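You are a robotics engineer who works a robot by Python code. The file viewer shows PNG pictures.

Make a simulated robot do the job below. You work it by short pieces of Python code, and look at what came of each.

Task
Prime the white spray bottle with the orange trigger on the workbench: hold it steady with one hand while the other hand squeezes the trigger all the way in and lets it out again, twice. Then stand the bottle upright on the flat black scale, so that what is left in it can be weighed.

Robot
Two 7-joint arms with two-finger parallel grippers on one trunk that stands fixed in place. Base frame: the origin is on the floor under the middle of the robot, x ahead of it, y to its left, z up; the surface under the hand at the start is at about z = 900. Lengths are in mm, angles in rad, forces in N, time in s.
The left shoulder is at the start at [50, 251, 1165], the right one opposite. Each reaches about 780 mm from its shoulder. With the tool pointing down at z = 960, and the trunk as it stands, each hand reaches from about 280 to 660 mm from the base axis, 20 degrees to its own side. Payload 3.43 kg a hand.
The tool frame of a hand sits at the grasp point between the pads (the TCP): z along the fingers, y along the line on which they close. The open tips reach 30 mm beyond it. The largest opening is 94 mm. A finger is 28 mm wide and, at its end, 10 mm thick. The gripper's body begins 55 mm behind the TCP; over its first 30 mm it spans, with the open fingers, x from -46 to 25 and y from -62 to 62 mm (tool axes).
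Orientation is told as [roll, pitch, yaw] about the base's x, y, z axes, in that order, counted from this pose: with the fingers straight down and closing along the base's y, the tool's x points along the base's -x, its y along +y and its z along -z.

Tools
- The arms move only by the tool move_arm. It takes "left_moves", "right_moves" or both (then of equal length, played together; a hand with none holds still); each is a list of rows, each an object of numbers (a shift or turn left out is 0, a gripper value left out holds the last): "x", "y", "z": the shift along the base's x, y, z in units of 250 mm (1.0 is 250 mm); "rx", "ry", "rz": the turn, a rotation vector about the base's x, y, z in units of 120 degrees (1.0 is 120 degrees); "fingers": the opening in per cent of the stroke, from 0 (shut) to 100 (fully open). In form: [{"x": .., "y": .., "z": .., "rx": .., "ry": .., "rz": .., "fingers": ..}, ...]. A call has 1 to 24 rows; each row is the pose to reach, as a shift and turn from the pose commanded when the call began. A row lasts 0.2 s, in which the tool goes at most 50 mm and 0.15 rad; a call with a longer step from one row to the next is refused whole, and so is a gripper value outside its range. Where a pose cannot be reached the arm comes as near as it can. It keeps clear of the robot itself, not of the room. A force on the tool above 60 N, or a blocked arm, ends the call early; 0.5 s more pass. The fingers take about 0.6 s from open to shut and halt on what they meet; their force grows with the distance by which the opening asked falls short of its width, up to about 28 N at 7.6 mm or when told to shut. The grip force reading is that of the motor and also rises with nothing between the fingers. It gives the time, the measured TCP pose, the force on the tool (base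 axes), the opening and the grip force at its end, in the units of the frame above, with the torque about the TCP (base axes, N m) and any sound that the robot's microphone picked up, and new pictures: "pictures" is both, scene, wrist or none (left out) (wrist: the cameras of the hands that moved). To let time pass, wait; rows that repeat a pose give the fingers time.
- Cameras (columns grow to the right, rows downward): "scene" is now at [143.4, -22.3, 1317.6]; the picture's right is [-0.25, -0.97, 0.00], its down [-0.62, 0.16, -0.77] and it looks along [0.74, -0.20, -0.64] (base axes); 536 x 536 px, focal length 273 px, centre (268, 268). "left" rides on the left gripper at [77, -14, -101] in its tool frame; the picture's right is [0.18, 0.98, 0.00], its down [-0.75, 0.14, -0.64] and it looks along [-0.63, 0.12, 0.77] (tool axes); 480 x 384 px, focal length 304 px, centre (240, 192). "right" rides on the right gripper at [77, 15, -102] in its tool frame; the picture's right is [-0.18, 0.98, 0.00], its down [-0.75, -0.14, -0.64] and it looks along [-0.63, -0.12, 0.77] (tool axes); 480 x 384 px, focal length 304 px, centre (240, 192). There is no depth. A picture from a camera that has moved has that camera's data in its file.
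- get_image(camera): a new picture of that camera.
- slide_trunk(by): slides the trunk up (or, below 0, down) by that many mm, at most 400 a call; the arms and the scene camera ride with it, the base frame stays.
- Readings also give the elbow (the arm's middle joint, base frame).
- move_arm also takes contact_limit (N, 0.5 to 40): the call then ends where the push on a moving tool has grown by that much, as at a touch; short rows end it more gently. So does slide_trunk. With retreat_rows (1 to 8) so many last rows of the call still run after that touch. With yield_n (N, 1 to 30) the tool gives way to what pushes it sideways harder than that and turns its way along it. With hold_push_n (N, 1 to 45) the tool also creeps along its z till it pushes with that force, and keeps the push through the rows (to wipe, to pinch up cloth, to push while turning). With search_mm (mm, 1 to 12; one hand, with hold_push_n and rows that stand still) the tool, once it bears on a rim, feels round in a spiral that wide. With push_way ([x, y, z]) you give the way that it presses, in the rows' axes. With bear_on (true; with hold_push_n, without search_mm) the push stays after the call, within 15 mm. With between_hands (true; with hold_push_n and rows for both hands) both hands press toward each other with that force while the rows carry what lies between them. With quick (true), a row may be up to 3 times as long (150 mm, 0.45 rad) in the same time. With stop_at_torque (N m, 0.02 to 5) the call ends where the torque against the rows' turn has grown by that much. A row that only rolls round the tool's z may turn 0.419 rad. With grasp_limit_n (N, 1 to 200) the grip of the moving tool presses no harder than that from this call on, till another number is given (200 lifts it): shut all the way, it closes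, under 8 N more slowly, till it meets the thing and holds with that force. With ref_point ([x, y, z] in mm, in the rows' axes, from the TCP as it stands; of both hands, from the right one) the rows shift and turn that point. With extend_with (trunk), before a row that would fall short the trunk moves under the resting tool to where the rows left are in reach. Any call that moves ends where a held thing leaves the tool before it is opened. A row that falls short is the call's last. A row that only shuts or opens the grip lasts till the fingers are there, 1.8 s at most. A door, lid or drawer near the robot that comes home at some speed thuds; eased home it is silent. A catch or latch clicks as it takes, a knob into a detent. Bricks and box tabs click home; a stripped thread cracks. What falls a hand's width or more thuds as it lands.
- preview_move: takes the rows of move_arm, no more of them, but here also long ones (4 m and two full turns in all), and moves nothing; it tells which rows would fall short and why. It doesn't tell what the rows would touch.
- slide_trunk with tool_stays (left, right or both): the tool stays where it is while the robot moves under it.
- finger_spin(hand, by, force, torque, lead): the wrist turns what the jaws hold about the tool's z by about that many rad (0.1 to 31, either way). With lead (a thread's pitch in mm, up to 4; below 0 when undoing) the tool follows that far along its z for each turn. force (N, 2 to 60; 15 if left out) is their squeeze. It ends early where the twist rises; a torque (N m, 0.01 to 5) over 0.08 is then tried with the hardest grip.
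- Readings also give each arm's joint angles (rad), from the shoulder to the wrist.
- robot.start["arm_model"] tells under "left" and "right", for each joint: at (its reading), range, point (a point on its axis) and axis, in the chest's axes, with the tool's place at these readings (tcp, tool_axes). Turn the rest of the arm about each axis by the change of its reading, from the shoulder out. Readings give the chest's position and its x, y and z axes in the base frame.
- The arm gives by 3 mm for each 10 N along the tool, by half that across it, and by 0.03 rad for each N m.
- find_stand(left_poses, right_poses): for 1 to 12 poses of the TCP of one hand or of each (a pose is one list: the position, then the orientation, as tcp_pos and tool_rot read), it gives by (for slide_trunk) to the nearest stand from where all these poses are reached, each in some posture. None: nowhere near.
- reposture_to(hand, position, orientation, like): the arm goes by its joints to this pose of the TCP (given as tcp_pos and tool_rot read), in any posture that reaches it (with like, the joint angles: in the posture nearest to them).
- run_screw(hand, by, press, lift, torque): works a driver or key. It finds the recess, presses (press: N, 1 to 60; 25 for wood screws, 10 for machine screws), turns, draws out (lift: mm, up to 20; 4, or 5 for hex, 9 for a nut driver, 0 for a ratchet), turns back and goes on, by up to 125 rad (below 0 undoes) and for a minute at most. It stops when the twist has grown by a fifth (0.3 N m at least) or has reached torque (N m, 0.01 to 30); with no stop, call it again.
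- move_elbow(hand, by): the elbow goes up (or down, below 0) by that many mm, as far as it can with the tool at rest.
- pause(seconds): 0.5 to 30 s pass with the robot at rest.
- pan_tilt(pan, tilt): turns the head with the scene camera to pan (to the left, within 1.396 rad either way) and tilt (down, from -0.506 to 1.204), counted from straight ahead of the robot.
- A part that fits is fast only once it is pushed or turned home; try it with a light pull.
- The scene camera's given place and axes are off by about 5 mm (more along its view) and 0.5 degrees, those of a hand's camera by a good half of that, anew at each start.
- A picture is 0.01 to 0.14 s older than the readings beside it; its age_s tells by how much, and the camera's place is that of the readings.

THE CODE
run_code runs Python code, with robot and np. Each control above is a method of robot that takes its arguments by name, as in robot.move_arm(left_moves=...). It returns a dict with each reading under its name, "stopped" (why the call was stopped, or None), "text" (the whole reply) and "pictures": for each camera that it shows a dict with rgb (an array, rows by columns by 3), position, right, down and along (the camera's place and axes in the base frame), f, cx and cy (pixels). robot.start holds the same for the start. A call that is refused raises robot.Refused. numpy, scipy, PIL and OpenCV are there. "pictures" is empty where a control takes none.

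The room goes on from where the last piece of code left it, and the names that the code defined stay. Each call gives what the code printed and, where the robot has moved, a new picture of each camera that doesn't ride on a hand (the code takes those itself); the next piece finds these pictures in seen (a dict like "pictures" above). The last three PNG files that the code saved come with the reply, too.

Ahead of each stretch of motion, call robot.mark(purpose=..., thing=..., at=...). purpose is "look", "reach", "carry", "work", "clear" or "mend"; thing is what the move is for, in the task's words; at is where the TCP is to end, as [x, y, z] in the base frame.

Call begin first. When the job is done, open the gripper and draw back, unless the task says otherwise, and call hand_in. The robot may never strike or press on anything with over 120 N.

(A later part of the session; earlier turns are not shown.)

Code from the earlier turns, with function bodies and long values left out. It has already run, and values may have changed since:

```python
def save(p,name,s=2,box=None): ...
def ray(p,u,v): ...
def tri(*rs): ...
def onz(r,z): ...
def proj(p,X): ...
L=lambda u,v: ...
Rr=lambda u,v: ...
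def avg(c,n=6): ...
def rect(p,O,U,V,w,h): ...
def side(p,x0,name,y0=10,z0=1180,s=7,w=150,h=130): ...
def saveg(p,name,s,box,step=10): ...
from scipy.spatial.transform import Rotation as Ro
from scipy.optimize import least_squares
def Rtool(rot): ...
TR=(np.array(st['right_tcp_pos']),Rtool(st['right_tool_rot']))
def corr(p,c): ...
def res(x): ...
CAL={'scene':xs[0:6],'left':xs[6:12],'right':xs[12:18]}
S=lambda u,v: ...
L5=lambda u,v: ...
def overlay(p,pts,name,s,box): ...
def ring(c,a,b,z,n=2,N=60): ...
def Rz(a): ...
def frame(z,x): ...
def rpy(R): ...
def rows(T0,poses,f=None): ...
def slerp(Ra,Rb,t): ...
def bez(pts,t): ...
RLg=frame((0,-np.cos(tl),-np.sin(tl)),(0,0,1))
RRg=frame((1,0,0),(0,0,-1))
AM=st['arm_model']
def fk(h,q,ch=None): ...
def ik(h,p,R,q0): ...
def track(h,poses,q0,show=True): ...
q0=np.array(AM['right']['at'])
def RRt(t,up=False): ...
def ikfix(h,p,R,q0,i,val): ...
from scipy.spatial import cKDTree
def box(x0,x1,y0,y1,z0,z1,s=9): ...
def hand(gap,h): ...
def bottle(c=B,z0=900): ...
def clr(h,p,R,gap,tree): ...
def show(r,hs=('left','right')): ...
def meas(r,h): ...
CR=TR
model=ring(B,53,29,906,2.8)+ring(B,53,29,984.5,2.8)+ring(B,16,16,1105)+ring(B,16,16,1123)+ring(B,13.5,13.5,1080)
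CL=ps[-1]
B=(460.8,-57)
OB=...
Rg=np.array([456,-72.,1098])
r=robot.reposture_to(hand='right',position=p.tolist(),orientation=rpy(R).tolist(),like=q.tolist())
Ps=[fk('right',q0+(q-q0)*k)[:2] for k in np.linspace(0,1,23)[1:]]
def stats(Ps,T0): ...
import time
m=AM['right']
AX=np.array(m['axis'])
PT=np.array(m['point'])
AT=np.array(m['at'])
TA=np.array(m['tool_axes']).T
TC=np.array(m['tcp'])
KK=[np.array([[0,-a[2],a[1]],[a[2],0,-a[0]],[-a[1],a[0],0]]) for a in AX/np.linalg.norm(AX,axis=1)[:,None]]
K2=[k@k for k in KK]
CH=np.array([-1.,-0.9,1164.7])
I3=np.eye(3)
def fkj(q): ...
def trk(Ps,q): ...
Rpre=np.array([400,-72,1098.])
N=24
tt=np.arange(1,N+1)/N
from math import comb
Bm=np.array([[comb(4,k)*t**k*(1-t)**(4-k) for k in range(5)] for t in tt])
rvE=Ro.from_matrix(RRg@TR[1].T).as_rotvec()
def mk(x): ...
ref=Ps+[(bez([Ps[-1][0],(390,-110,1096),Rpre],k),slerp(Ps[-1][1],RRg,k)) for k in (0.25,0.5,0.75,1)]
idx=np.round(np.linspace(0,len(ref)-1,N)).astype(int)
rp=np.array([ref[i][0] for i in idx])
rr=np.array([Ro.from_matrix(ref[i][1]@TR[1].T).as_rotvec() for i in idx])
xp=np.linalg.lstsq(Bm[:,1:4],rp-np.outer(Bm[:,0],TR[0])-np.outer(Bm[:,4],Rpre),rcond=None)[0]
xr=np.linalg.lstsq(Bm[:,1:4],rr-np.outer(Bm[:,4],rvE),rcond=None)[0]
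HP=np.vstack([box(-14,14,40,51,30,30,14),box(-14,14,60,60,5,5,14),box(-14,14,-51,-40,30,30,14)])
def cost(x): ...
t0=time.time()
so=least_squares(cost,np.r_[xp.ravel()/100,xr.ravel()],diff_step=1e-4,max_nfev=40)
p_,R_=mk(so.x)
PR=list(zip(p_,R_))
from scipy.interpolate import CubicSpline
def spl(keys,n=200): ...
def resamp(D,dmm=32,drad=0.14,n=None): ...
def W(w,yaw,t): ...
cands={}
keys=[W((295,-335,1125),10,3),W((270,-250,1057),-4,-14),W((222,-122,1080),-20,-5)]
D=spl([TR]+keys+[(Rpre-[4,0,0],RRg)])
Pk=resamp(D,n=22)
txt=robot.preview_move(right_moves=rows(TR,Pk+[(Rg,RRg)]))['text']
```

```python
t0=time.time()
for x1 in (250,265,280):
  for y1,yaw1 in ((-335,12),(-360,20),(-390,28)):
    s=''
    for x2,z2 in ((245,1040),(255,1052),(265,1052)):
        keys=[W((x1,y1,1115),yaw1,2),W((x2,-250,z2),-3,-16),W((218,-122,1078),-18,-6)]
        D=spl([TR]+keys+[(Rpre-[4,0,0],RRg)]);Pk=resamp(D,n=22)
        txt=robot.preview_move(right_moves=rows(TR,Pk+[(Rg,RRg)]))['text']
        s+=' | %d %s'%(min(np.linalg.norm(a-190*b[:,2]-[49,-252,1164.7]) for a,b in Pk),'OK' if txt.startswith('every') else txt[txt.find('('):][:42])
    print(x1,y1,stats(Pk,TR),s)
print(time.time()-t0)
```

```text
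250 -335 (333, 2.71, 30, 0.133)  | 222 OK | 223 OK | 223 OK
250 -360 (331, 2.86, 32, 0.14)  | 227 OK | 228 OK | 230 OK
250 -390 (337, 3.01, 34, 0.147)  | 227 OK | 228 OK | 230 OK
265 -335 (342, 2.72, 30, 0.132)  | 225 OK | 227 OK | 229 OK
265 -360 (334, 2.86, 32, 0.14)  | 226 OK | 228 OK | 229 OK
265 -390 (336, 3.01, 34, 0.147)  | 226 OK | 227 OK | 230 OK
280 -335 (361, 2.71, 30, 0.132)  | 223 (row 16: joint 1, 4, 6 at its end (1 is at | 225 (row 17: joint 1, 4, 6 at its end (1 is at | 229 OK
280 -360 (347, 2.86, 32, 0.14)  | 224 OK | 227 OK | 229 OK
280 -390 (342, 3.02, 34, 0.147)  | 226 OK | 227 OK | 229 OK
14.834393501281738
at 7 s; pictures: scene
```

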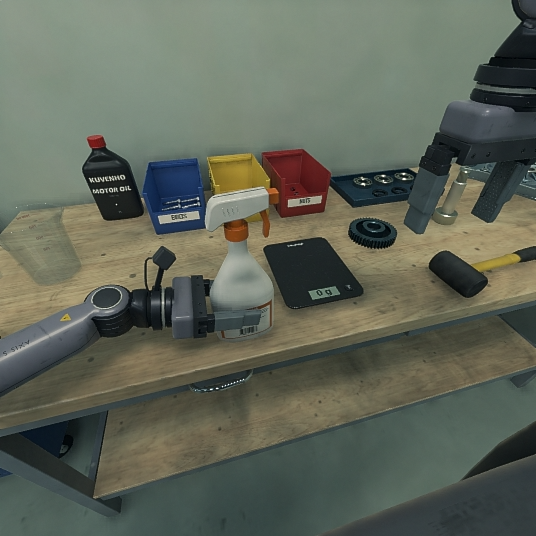

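```python
keys=[W((264,-362,1115),20,2),W((260,-250,1050),-3,-16),W((219,-122,1078),-18,-6)]
D=spl([TR]+keys+[(Rpre-[4,0,0],RRg)]);Pk=resamp(D,n=23)
txt=robot.preview_move(right_moves=rows(TR,Pk+[(Rg,RRg)]))['text'];print(stats(Pk,TR),txt)
print([(np.round(a).tolist(),round(clr('right',a,b,80,OB))) for a,b in Pk])
assert txt.startswith('every')
n1=18
assert min(clr('right',a,b,80,OB) for a,b in Pk[:n1])>45
robot.mark(purpose='reach',thing='orange trigger',at=Rg.tolist())
r=robot.move_arm(right_moves=rows(TR,Pk[:n1],[100]*6+[84]*(n1-6)),pictures='wrist');show(r)
CR=Pk[n1-1];print(CR,meas(r,'right'),r['chest position'])
pR=corr(avg('right',4),CAL['right']);pR1=pR
model=ring(B,53,30,984.5,2.8)+ring(B,16,16,1105)+ring(B,16,16,1123)+ring(B,13.5,13.5,1080)
overlay(pR,model,'a.png',2,(0,0,480,384))
```

```text
(331, 2.86, 30, 0.133) every row is in reach
[([384.0, -318.0, 1160.0], 152), ([389.0, -318.0, 1155.0], 151), ([394.0, -318.0, 1150.0], 151), ([400.0, -318.0, 1145.0], 150), ([405.0, -318.0, 1140.0], 148), ([411.0, -317.0, 1135.0], 146), ([416.0, -316.0, 1130.0], 144), ([421.0, -314.0, 1125.0], 142), ([427.0, -312.0, 1121.0], 139), ([432.0, -309.0, 1116.0], 136), ([437.0, -305.0, 1112.0], 118), ([441.0, -299.0, 1109.0], 99), ([444.0, -293.0, 1107.0], 84), ([447.0, -286.0, 1105.0], 73), ([447.0, -277.0, 1104.0], 65), ([444.0, -264.0, 1103.0], 58), ([434.0, -244.0, 1101.0], 58), ([418.0, -218.0, 1099.0], 58), ([403.0, -192.0, 1098.0], 42), ([394.0, -163.0, 1097.0], 25), ([391.0, -133.0, 1097.0], 23), ([392.0, -102.0, 1098.0], 16), ([396.0, -72.0, 1098.0], 24)]
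t 11.8 stopped None
left pos [460.9, -47.5, 975.9] F [0.5, -0.3, 0.9] T [-0.05, -0.04, -0.01] gap 60.2 grip 27.8 q [1.058, 0.48, -1.36, 1.515, -0.679, 0.578, -1.414] elb [293.3, 369.2, 1036.8]
right pos [417.8, -218.9, 1098.1] F [0.4, 1.1, 0.3] T [0.03, 0.01, 0.02] gap 79.0 grip 0.1 q [-0.108, 0.023, -0.389, 2.468, -0.983, -0.784, 0.644] elb [37.0, -250.0, 866.7]
right joints allow a turn about the tool's z of : [0.0, -4.712]
(array([ 417.87, -218.28, 1099.48]), array([[ 0.21,  0.25,  0.94],
       [-0.04,  0.97, -0.25],
       [-0.98,  0.01,  0.21]])) (array([ 417.8, -218.9, 1098.1]), array([[ 0.21,  0.26,  0.94],
       [-0.04,  0.97, -0.25],
       [-0.98,  0.01,  0.21]])) [-0.5, 0.4, 1164.5]
at 12 s; pictures: scene, a.png
```

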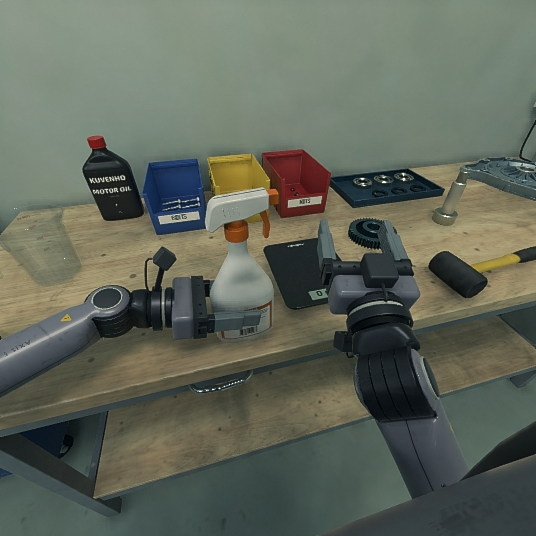

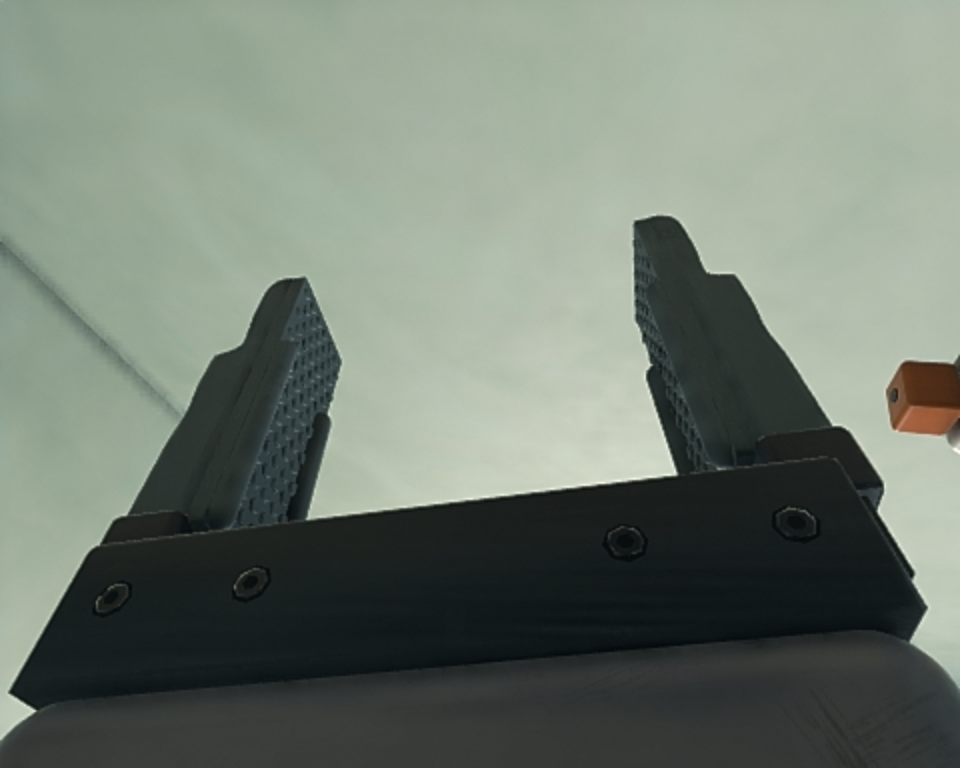

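```python
P2=Pk[n1:-1]+[(np.array([395,-80,1098.]),slerp(Pk[-2][1],RRg,0.75)),(np.array([404,-71.5,1098.]),RRg)]
txt=robot.preview_move(right_moves=rows(CR,P2+[(Rg,RRg)]))['text'];print(txt,stats(P2,CR),[round(clr('right',a,b,79,OB)) for a,b in P2])
assert txt.startswith('every')
r=robot.move_arm(right_moves=rows(CR,P2),pictures='wrist');show(r)
CR=P2[-1];print(meas(r,'right'),r['chest position'])
pR=corr(avg('right',4),CAL['right']);pR2=pR
overlay(pR,model,'a.png',2,(0,0,480,384))
side(pR,454,'b.png')
pS=corr(avg('scene',6),CAL['scene']);side(pS,454,'c.png')
```

```text
every row is in reach (156, 0.48, 30, 0.11) [43, 26, 23, 16, 22, 18]
t 14.3 stopped None
left pos [460.9, -47.6, 975.9] F [1.0, -0.4, -0.8] T [-0.1, -0.04, -0.01] gap 60.2 grip 27.6 q [1.058, 0.48, -1.358, 1.515, -0.679, 0.578, -1.414] elb [293.3, 369.2, 1036.8]
right pos [404.4, -72.1, 1097.6] F [-0.2, 0.0, 1.3] T [0.01, -0.01, 0.02] gap 79.0 grip 0.1 q [0.3, 0.07, -0.935, 2.391, -0.876, -1.384, 0.653] elb [146.3, -253.3, 881.4]
right joints allow a turn about the tool's z of : [0.0, -4.363]
(array([ 404.4,  -72.1, 1097.6]), array([[ 0., -0.,  1.],
       [-0.,  1.,  0.],
       [-1., -0.,  0.]])) [-0.5, 0.4, 1164.2]
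at 14 s; pictures: scene, a.png, b.png, c.png
```

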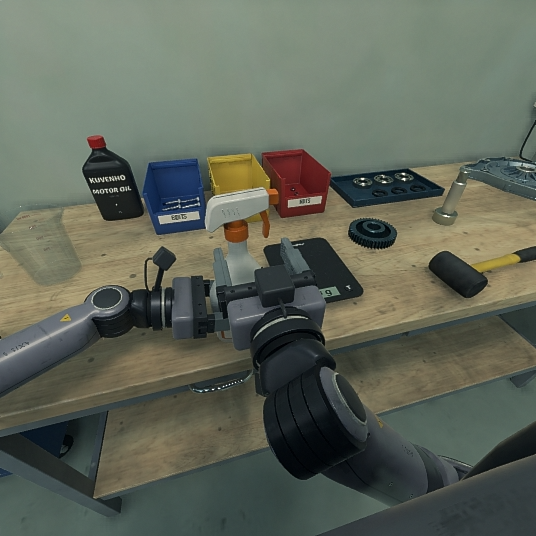

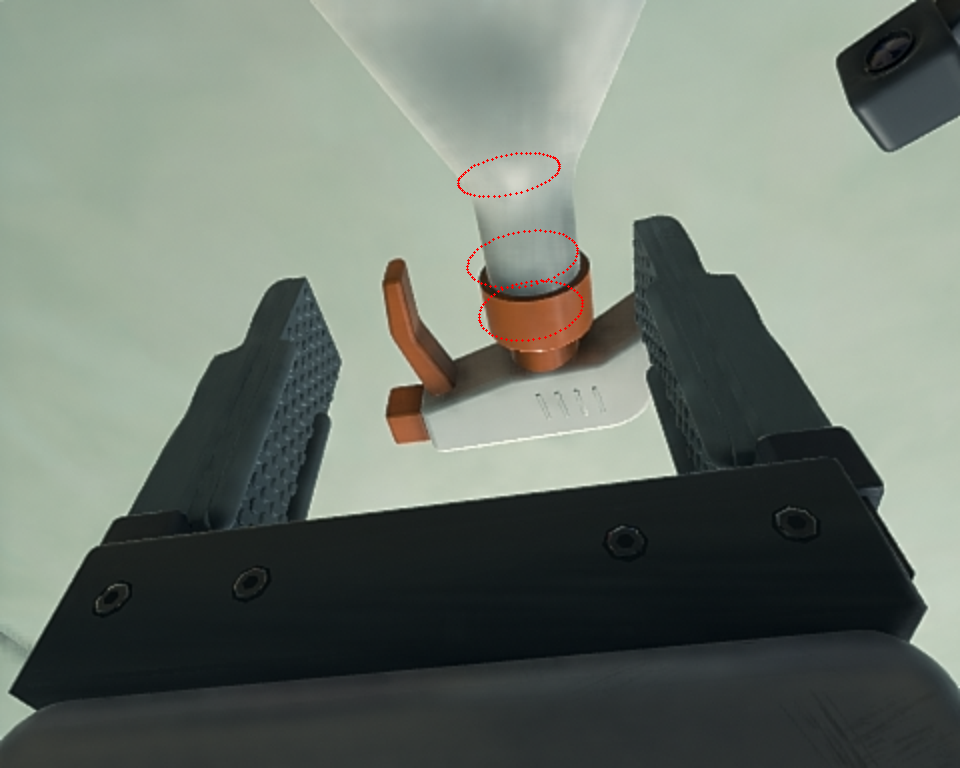

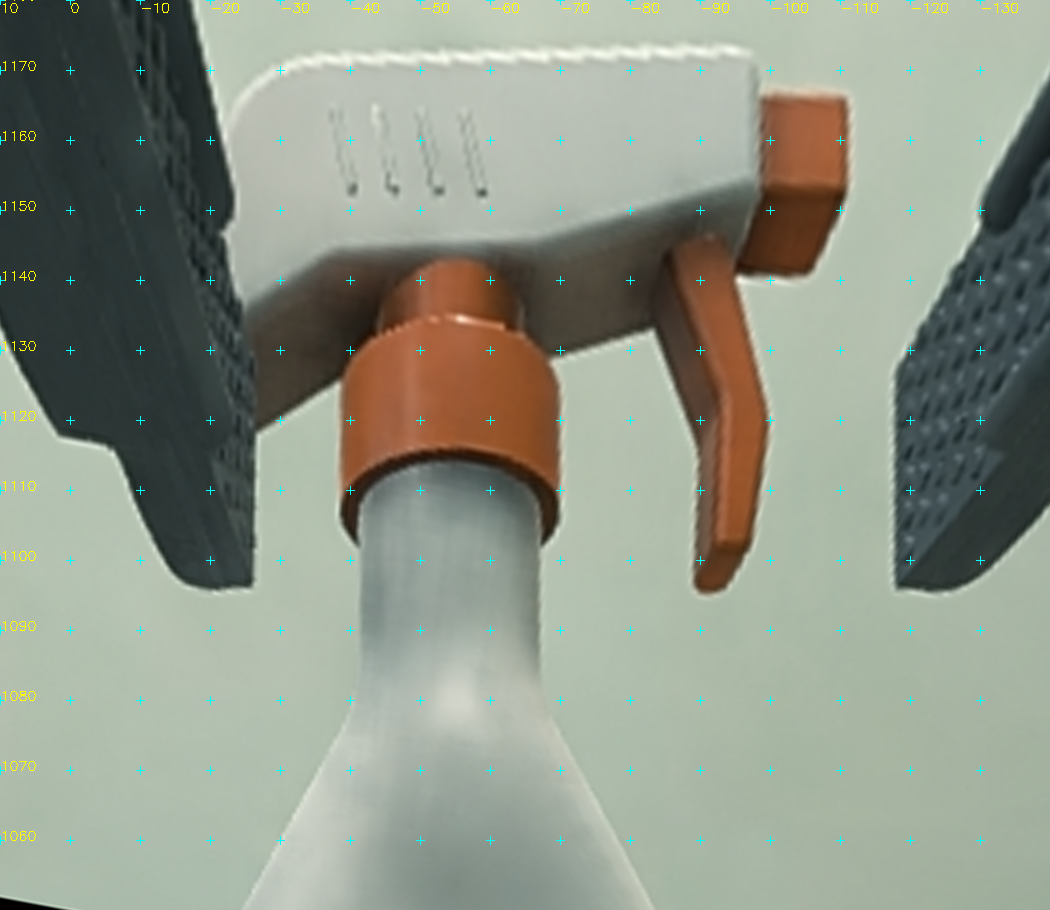

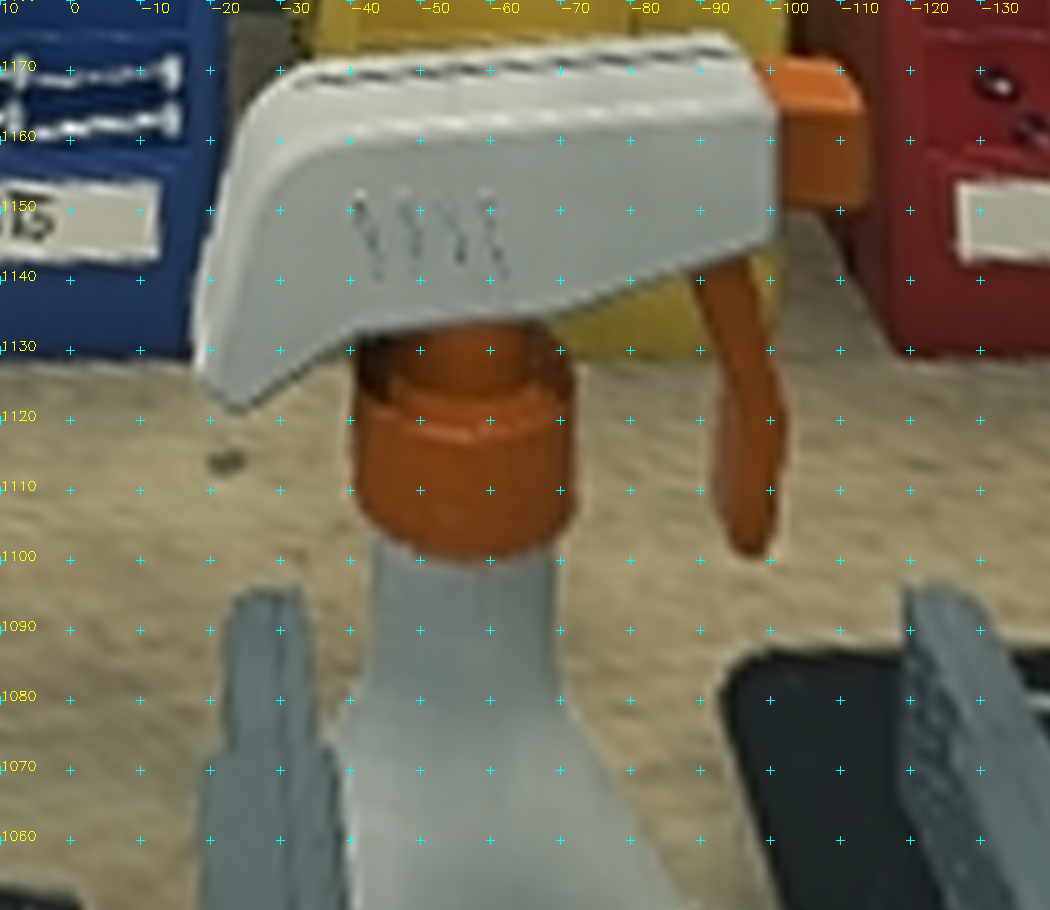

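```python
Rg=np.array([457,-70.9,1099.8])
robot.mark(purpose='reach',thing='orange trigger',at=Rg.tolist())
ps=[(CR[0]+(Rg-CR[0])*t,RRg) for t in (0.25,0.58,0.87,1)]
r=robot.move_arm(right_moves=rows(CR,ps,[84,84,79,74]),pictures='wrist');show(r)
CR=ps[-1]
def look():
    global pR,pS
    pR=corr(avg('right',3),CAL['right']);side(pR,454,'b.png')
    pS=corr(avg('scene',5),CAL['scene']);side(pS,454,'c.png')
look();pR_rest=pR;pS_rest=pS
```

```text
t 15.6 stopped None
left pos [460.9, -47.5, 975.9] F [-0.1, -0.1, 0.2] T [-0.03, -0.05, -0.03] gap 60.2 grip 27.6 q [1.059, 0.48, -1.36, 1.515, -0.679, 0.578, -1.414] elb [293.3, 369.2, 1036.8]
right pos [458.8, -72.0, 1100.2] F [0.2, -0.3, 0.9] T [0.0, 0.03, 0.0] gap 69.8 grip 0.1 q [0.387, 0.059, -0.813, 2.248, -0.75, -1.292, 0.675] elb [174.1, -252.4, 898.1]
right joints allow a turn about the tool's z of : [0.524, -5.76]
at 16 s; pictures: scene, b.png, c.png
```

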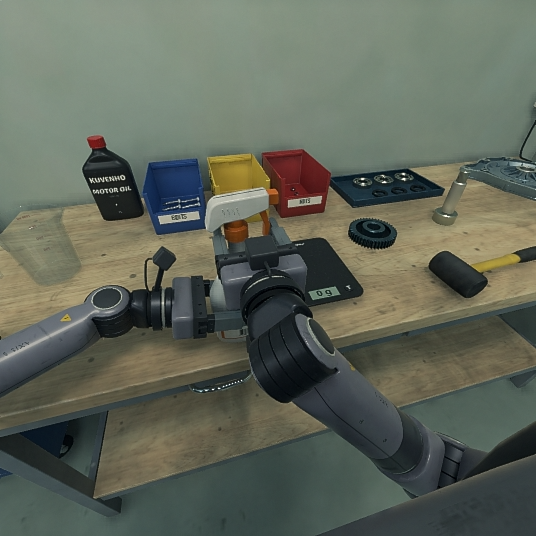

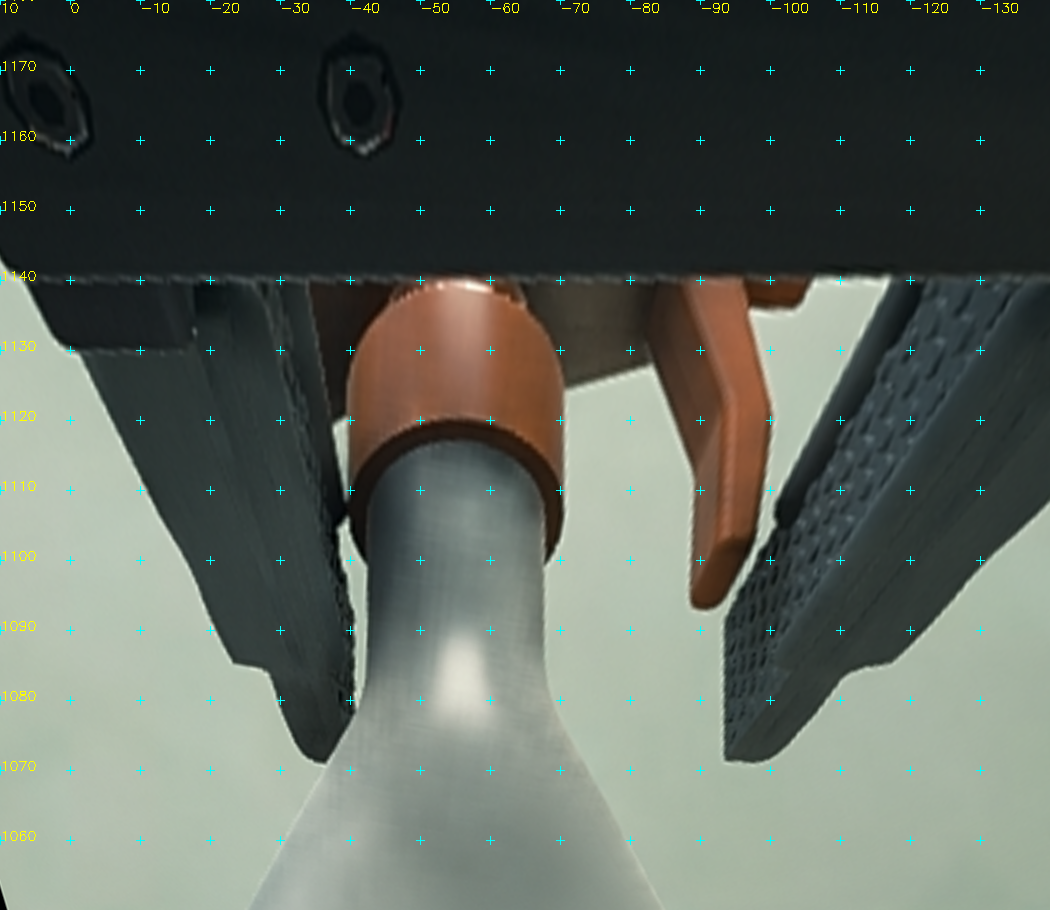

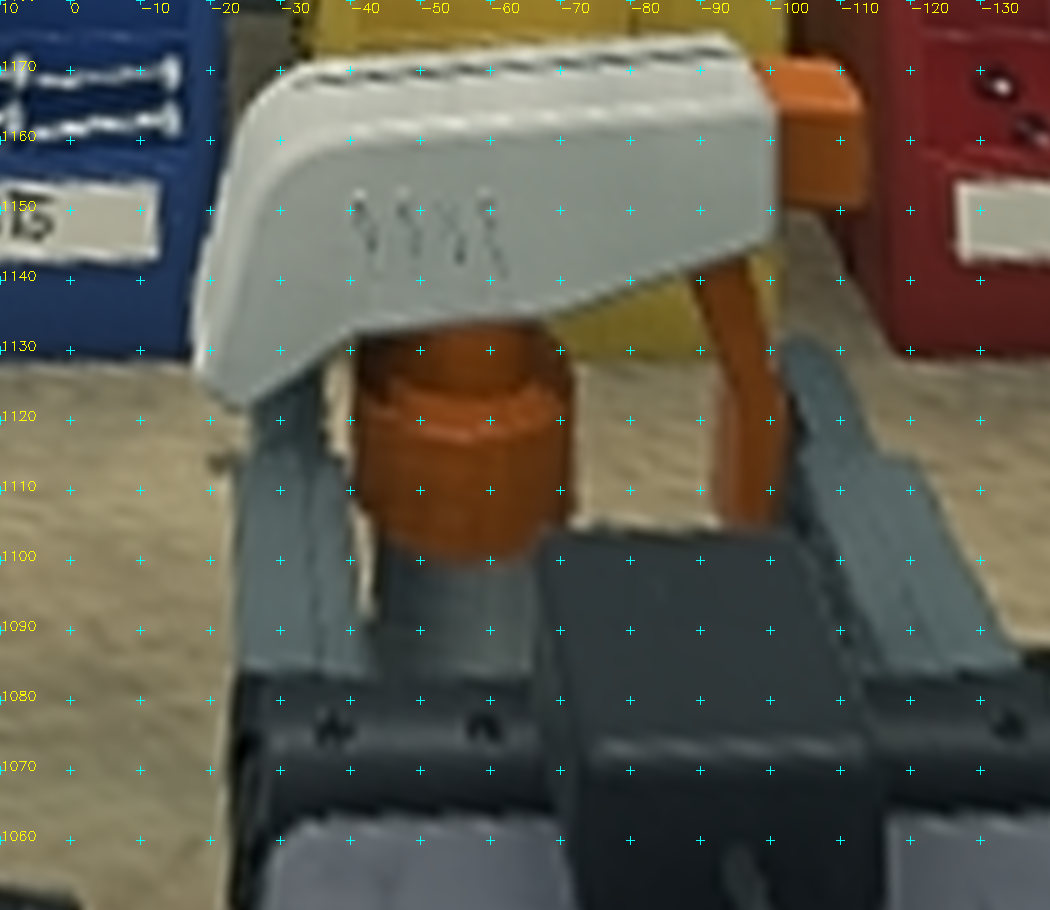

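```python
robot.mark(purpose='work',thing='orange trigger',at=(Rg+[0,7.5,0]).tolist())
gaps=[66,62.5,59,55.5,52,48.5,45,41,37,0,0]
sh=[0.4,0.7,0.7,1.0,2.3,3.9,5.5,6.8,7.5,7.5,7.5]
ps=[(Rg+[0,s,0],RRg) for s in sh]
r=robot.move_arm(right_moves=rows(CR,ps,[g/0.941 for g in gaps]));show(r)
CR=ps[-1]
look();pR_in1=pR;pS_in1=pS
```

```text
t 18.7 stopped None
left pos [461.0, -47.4, 976.1] F [-0.3, 0.9, -0.2] T [-0.21, 0.08, -0.02] gap 60.2 grip 28.0 q [1.052, 0.478, -1.353, 1.513, -0.674, 0.583, -1.419] elb [291.6, 371.7, 1036.0]
right pos [458.1, -65.0, 1098.8] F [0.5, -0.5, -0.9] T [0.11, -0.03, 0.04] gap 53.4 grip 27.2 q [0.401, 0.047, -0.833, 2.236, -0.756, -1.309, 0.684] elb [178.1, -252.4, 898.4]
left_mean force : [-0.13, 0.53, -0.05]
right_mean force : [0.13, -0.68, 0.08]
right joints allow a turn about the tool's z of : [0.524, -5.76]
heard : click
at 19 s; pictures: scene, b.png, c.png
```

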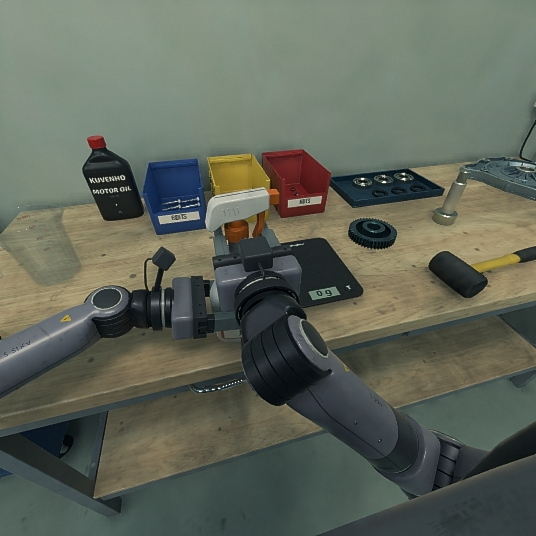

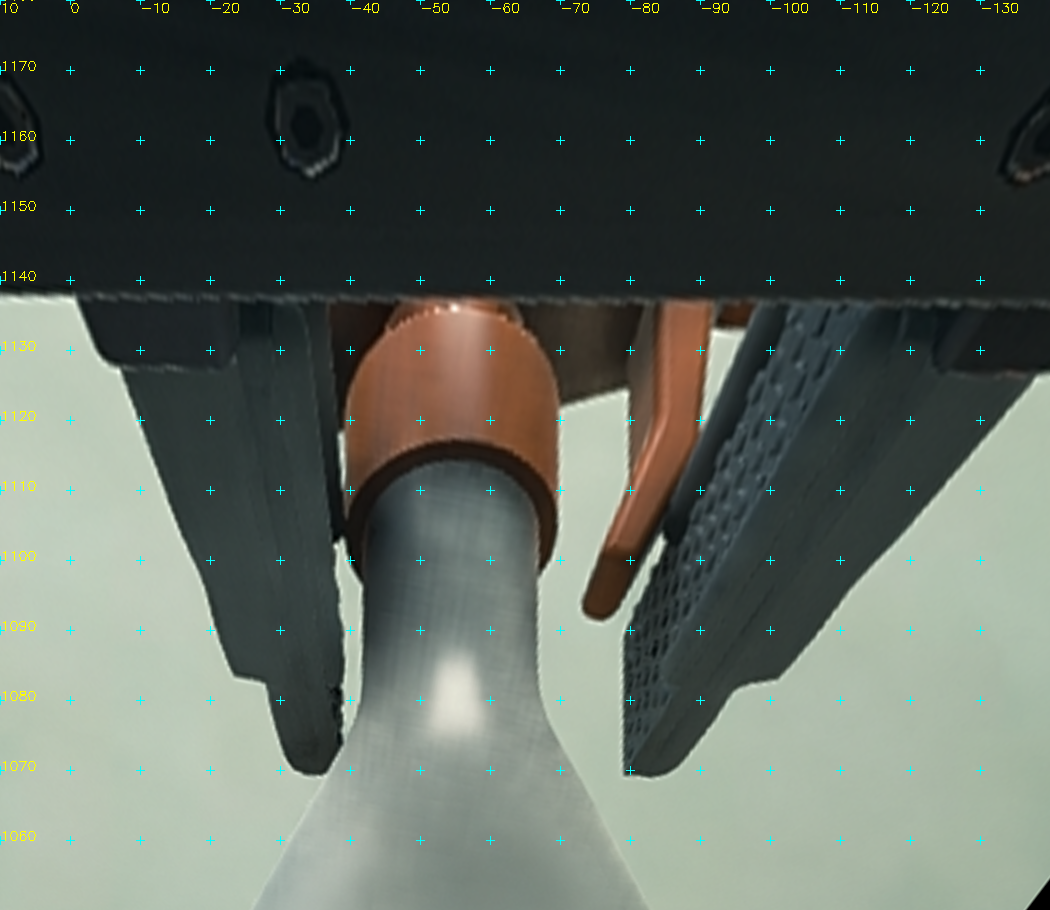

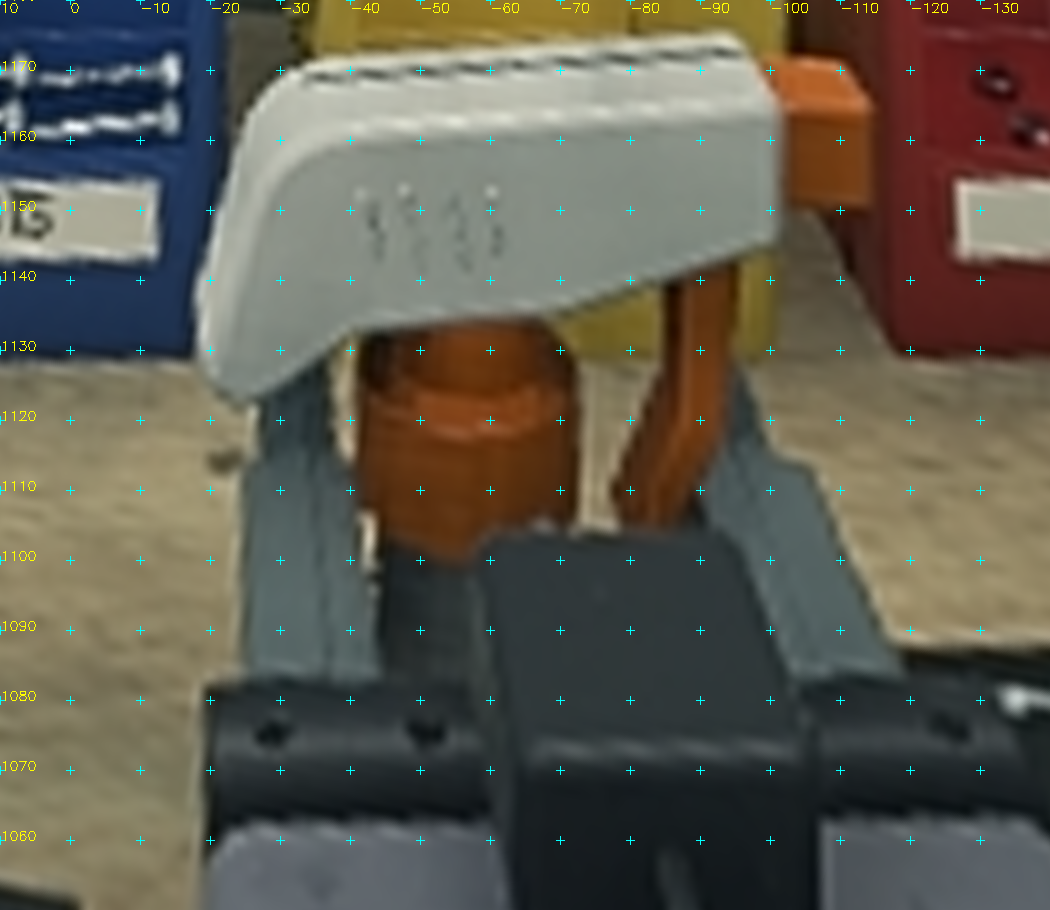

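```python
robot.mark(purpose='work',thing='orange trigger',at=Rg.tolist())
r=robot.move_arm(right_moves=rows(CR,[CR],[48.5/0.941]));show(r,['right'])
g1=r['right_finger_gap']
pR=corr(avg('right',3),CAL['right']);side(pR,454,'a.png')
if g1<54.3:
    gaps=[52,55.5,59,62.5,66,70,70];sh=[7.5,7.3,6.2,4.5,2.8,1.4,1.0]
    ps=[(Rg+[0,s,0],RRg) for s in sh]
    r=robot.move_arm(right_moves=rows(CR,ps,[g/0.941 for g in gaps]));show(r);CR=ps[-1]
look()
```

```text
t 19.6 stopped None
right pos [457.3, -65.0, 1098.4] F [0.4, -0.8, 1.3] T [0.14, 0.01, 0.16] gap 53.7 grip 17.2 q [0.398, 0.047, -0.838, 2.232, -0.771, -1.304, 0.695] elb [177.8, -250.3, 896.8]
left_mean force : [0.13, 1.09, -1.23]
right_mean force : [0.2, -0.74, 0.88]
right joints allow a turn about the tool's z of : [0.524, -5.76]
t 21.3 stopped None
left pos [460.9, -48.1, 976.4] F [-0.4, -1.2, -1.0] T [0.21, 0.04, -0.03] gap 60.1 grip 27.3 q [1.066, 0.48, -1.367, 1.517, -0.682, 0.574, -1.403] elb [290.9, 371.7, 1037.1]
right pos [456.2, -71.2, 1099.0] F [-0.8, 0.4, 0.1] T [0.02, 0.01, 0.02] gap 70.1 grip 0.6 q [0.391, 0.063, -0.822, 2.25, -0.754, -1.3, 0.686] elb [179.8, -252.3, 895.9]
right joints allow a turn about the tool's z of : [0.524, -5.76]
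at 21 s; pictures: scene, a.png, b.png, c.png
```

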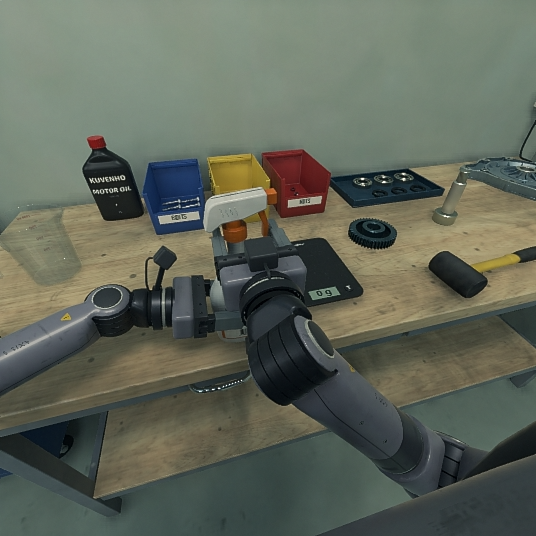

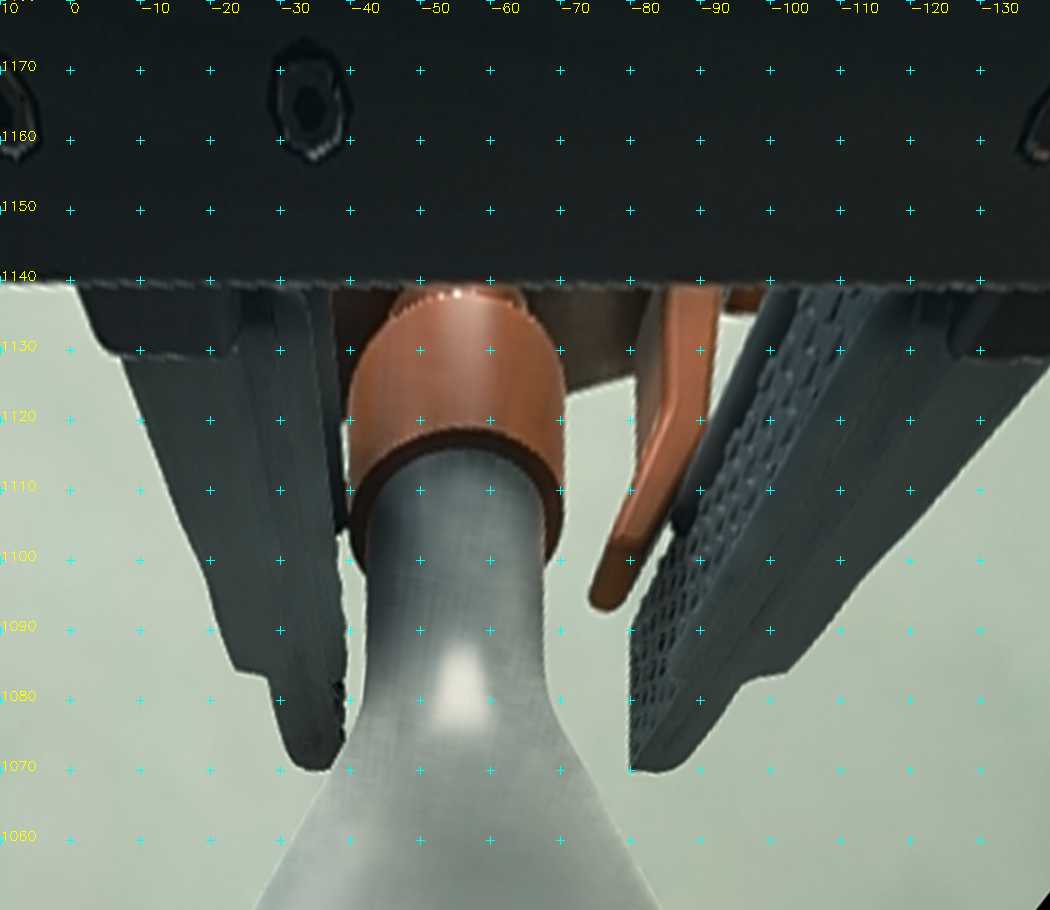

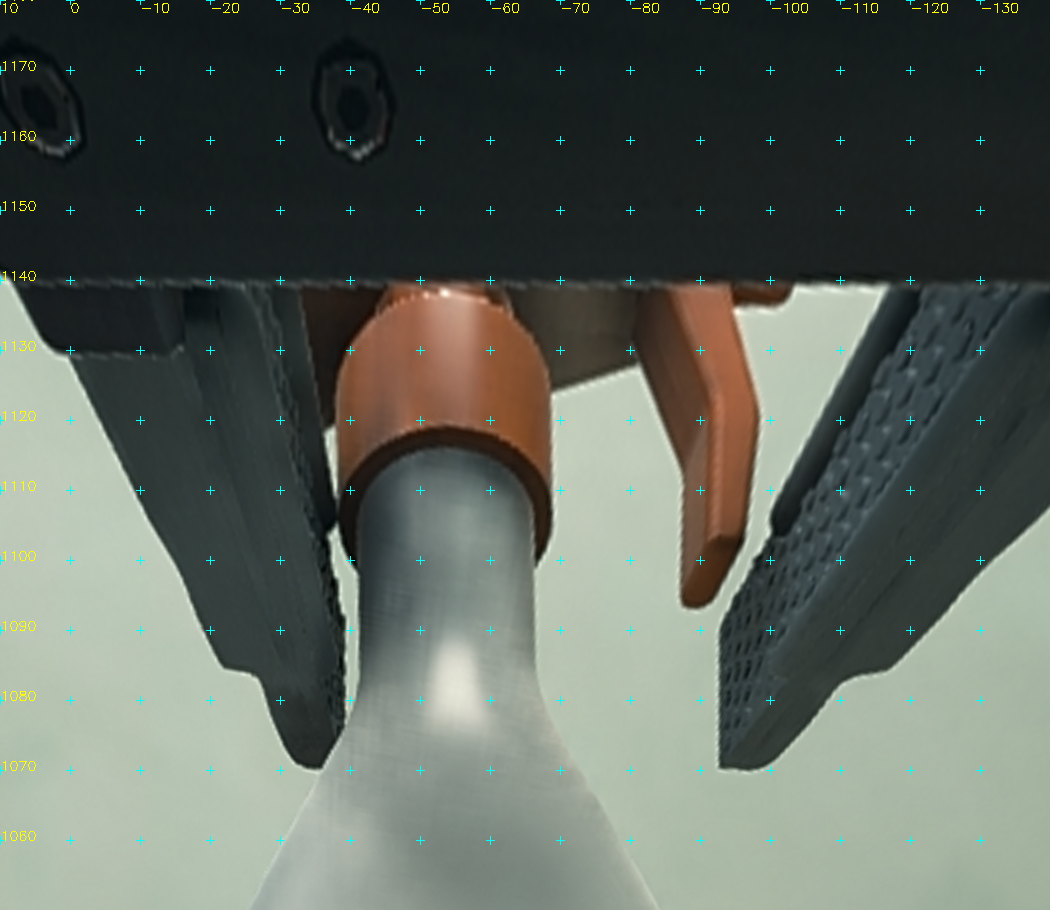

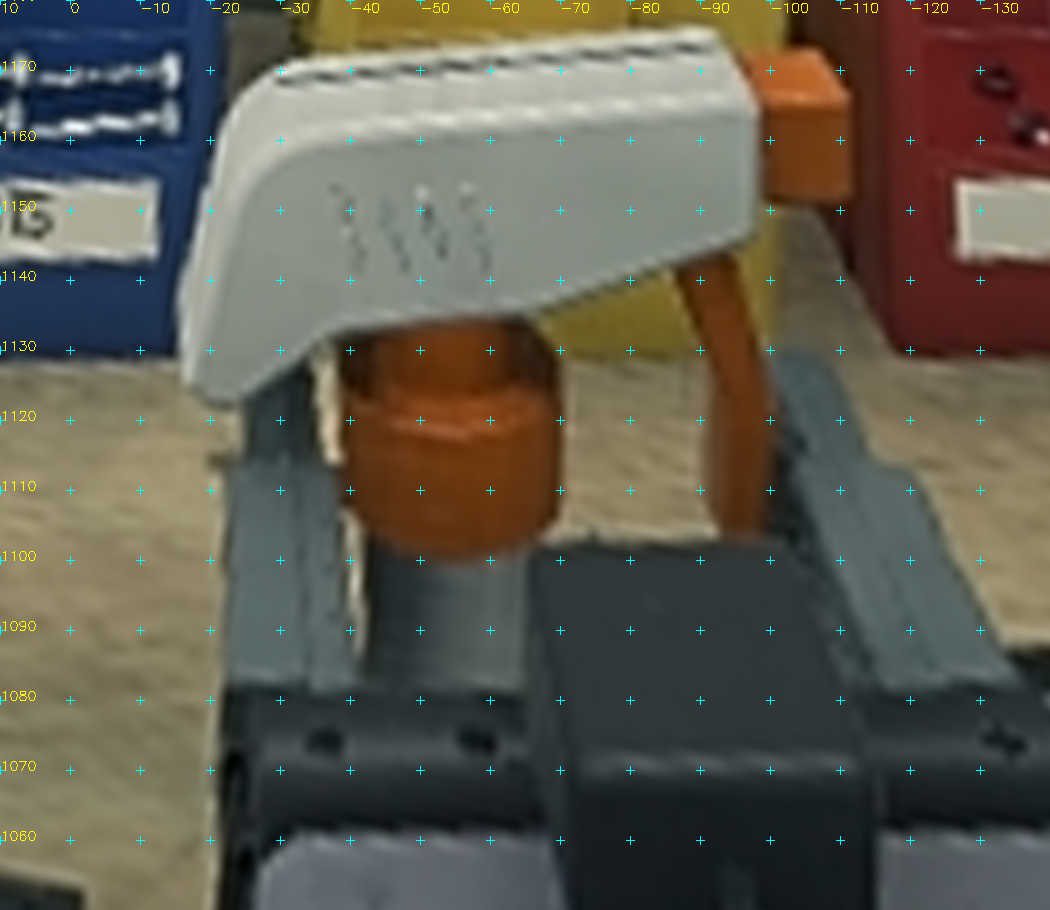

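```python
robot.mark(purpose='work',thing='orange trigger',at=(Rg+[0,7.5,0]).tolist())
gaps=[66,62.5,59,55.5,52,48.5,45,0,0]
sh=[1.3,1.6,2.2,3.3,4.7,6.1,7.2,7.5,7.5]
ps=[(Rg+[0,s,0],RRg) for s in sh]
r=robot.move_arm(right_moves=rows(CR,ps,[g/0.941 for g in gaps]));show(r)
CR=ps[-1]
look()
```

```text
t 24.2 stopped None
left pos [460.7, -48.0, 976.0] F [1.7, 0.5, 0.6] T [-0.16, 0.09, -0.2] gap 60.1 grip 27.6 q [1.056, 0.478, -1.354, 1.51, -0.674, 0.586, -1.417] elb [287.3, 370.7, 1036.7]
right pos [456.2, -65.6, 1099.6] F [-0.8, 0.7, 0.6] T [0.12, 0.02, 0.22] gap 52.9 grip 27.8 q [0.396, 0.045, -0.833, 2.236, -0.763, -1.304, 0.684] elb [177.1, -251.3, 896.3]
right joints allow a turn about the tool's z of : [0.524, -5.76]
heard : click
at 24 s; pictures: scene, b.png, c.png
```

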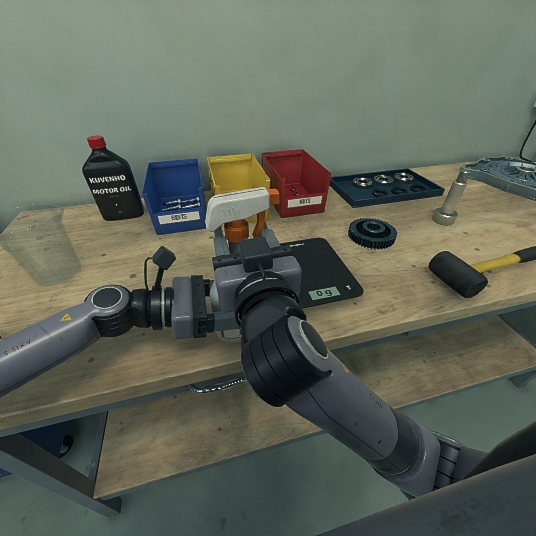

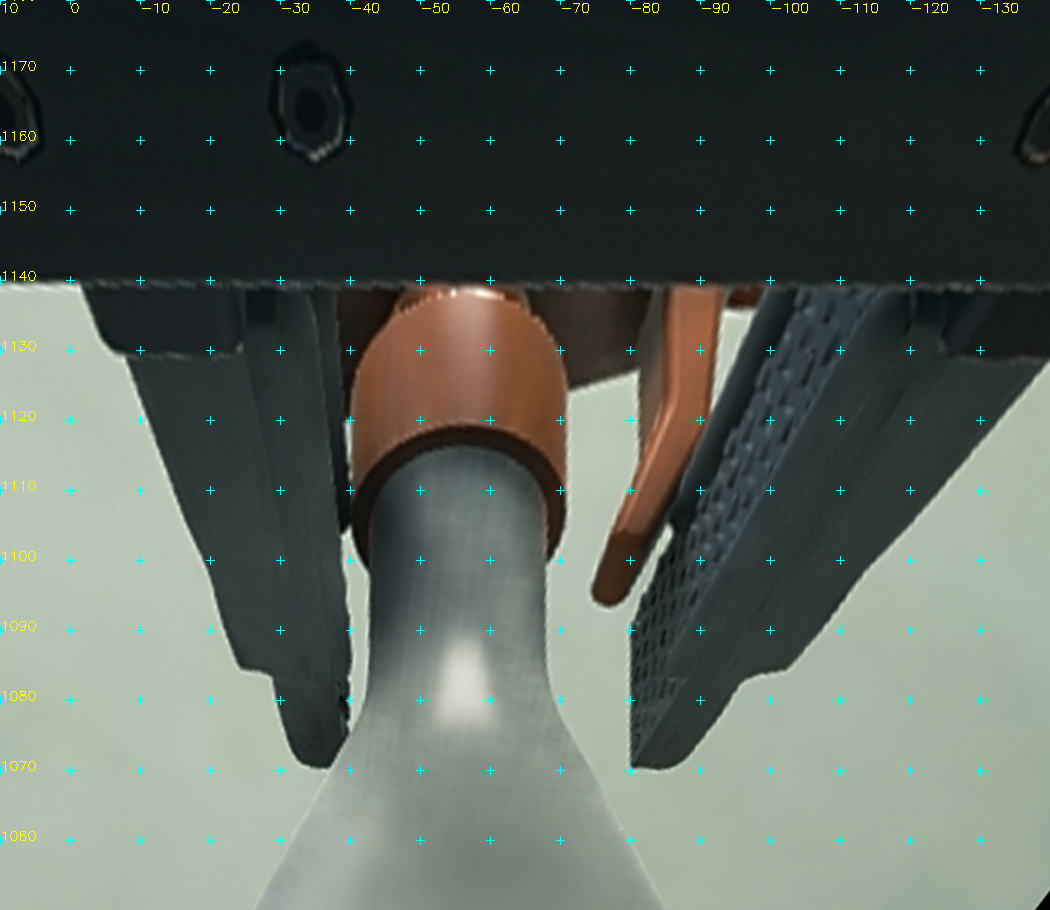

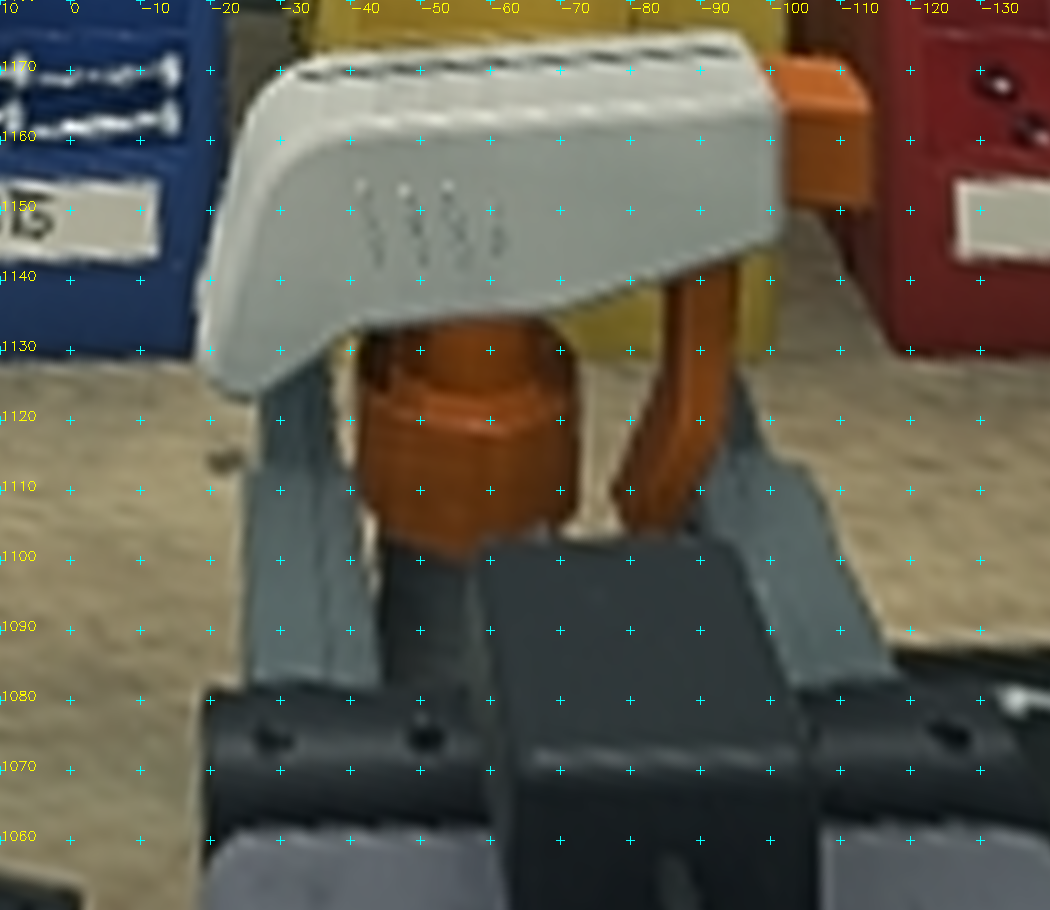

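```python
robot.mark(purpose='work',thing='orange trigger',at=Rg.tolist())
gaps=[51,55,59,63,67,73,79];sh=[7.4,6.6,5.0,3.2,1.6,0.6,0.5]
ps=[(Rg+[0,s,0],RRg) for s in sh]
r=robot.move_arm(right_moves=rows(CR,ps,[g/0.941 for g in gaps]));show(r);CR=ps[-1]
look()
back=[(np.array([x,-70.4,z]),RRg) for x,z in((447,1099.5),(427,1099),(406,1097))]
D=spl([back[-1],W((203,-85,1078),-5,-3),W((203,-140,1040),-13,-5),W((198,-195,1000),-16,-6)])
PB=back+resamp(D,dmm=30)
print([(np.round(a).tolist(),round(clr('right',a,b,79,OB)),round(np.linalg.norm(a-190*b[:,2]-[49,-252,1164.7]))) for a,b in PB],stats(PB,CR))
print(robot.preview_move(right_moves=rows(CR,PB))['text'])
# carry
bc=np.array([460.8,-57.3,900.]);off=CL[0]-bc
def Lpose(c,yaw): return (np.array(c,float)+Rz(yaw)@off,Rz(yaw)@RLg)
goal=np.array([588,-227,932.]);YAW=28
tsc=np.array([0.06,0.15,0.26,0.37,0.48,0.59,0.70,0.80,0.89,0.96,1])
cs=[bez([bc,bc+[0,0,75],(575,-150,975),goal],t) for t in tsc]
yw=[YAW*np.clip((t-0.1)/0.8,0,1) for t in tsc]
PC=[Lpose(c,y) for c,y in zip(cs,yw)]
RT=cKDTree(hand(79,'right')@PB[-1][1].T+PB[-1][0]);ST=cKDTree(box(472,690,-312,-144,918,918,5));bp=bottle(B)-bc
for c,y,(a,b) in zip(cs,yw,PC): print(np.round(c),round(clr('left',a,b,60,RT)),round(RT.query(bp@Rz(y).T+c)[0].min()),round(ST.query(bp@Rz(y).T+c)[0].min()))
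print(stats(PC,CL),robot.preview_move(left_moves=rows(CL,PC+[Lpose(goal-[0,0,20],YAW)]))['text'])
track('left',PC[-1:],r['left_joint angles'])
```

```text
t 26.2 stopped None
left pos [460.4, -48.2, 975.7] F [0.4, 0.3, 0.0] T [0.13, 0.06, -0.02] gap 60.1 grip 27.4 q [1.063, 0.48, -1.363, 1.517, -0.681, 0.576, -1.407] elb [291.7, 372.2, 1034.4]
right pos [455.4, -72.4, 1100.9] F [0.0, 0.7, 0.3] T [-0.04, -0.02, 0.01] gap 78.8 grip 0.1 q [0.391, 0.059, -0.817, 2.253, -0.75, -1.302, 0.679] elb [173.0, -252.6, 896.8]
right joints allow a turn about the tool's z of : [0.524, -5.76]
[([447.0, -70.0, 1100.0], 6, 284), ([427.0, -70.0, 1099.0], 6, 270), ([406.0, -70.0, 1097.0], 17, 256), ([394.0, -95.0, 1090.0], 18, 245), ([388.0, -121.0, 1082.0], 22, 238), ([387.0, -148.0, 1072.0], 32, 232), ([388.0, -174.0, 1061.0], 44, 229), ([387.0, -199.0, 1048.0], 58, 226), ([384.0, -223.0, 1034.0], 73, 227), ([380.0, -247.0, 1020.0], 74, 229)] (248, 0.3, 28, 0.083)
every row is in reach
[462. -58. 913.] 112 95 34
[468. -63. 929.] 107 94 32
[480. -74. 944.] 99 94 33
[497. -90. 954.] 93 92 38
[ 516. -109.  960.] 88 94 44
[ 536. -132.  961.] 90 101 45
[ 555. -156.  958.] 90 110 42
[ 570. -180.  952.] 87 116 36
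[ 580. -201.  945.] 78 119 29
[ 586. -218.  937.] 75 123 21
[ 588. -227.  932.] 73 124 16
(249, 0.49, 31, 0.067) left hand would fall short: row 7, 8, 9, 10, 11, 12 (row 7: the arm would meet the other arm; short by 9.0 mm and 0.017 rad; another posture of the arm reaches the last pose; with extend_with the robot looks for a place from which the rows are in reach)
[ 582. -219. 1007.] [ 1.3  -0.18 -1.57  0.81 -0.59  0.07 -1.22] e 0.0 elb [ 327.  176. 1087.] wr [ 494.  -54. 1040.] 554
at 26 s; pictures: scene, b.png, c.png
```

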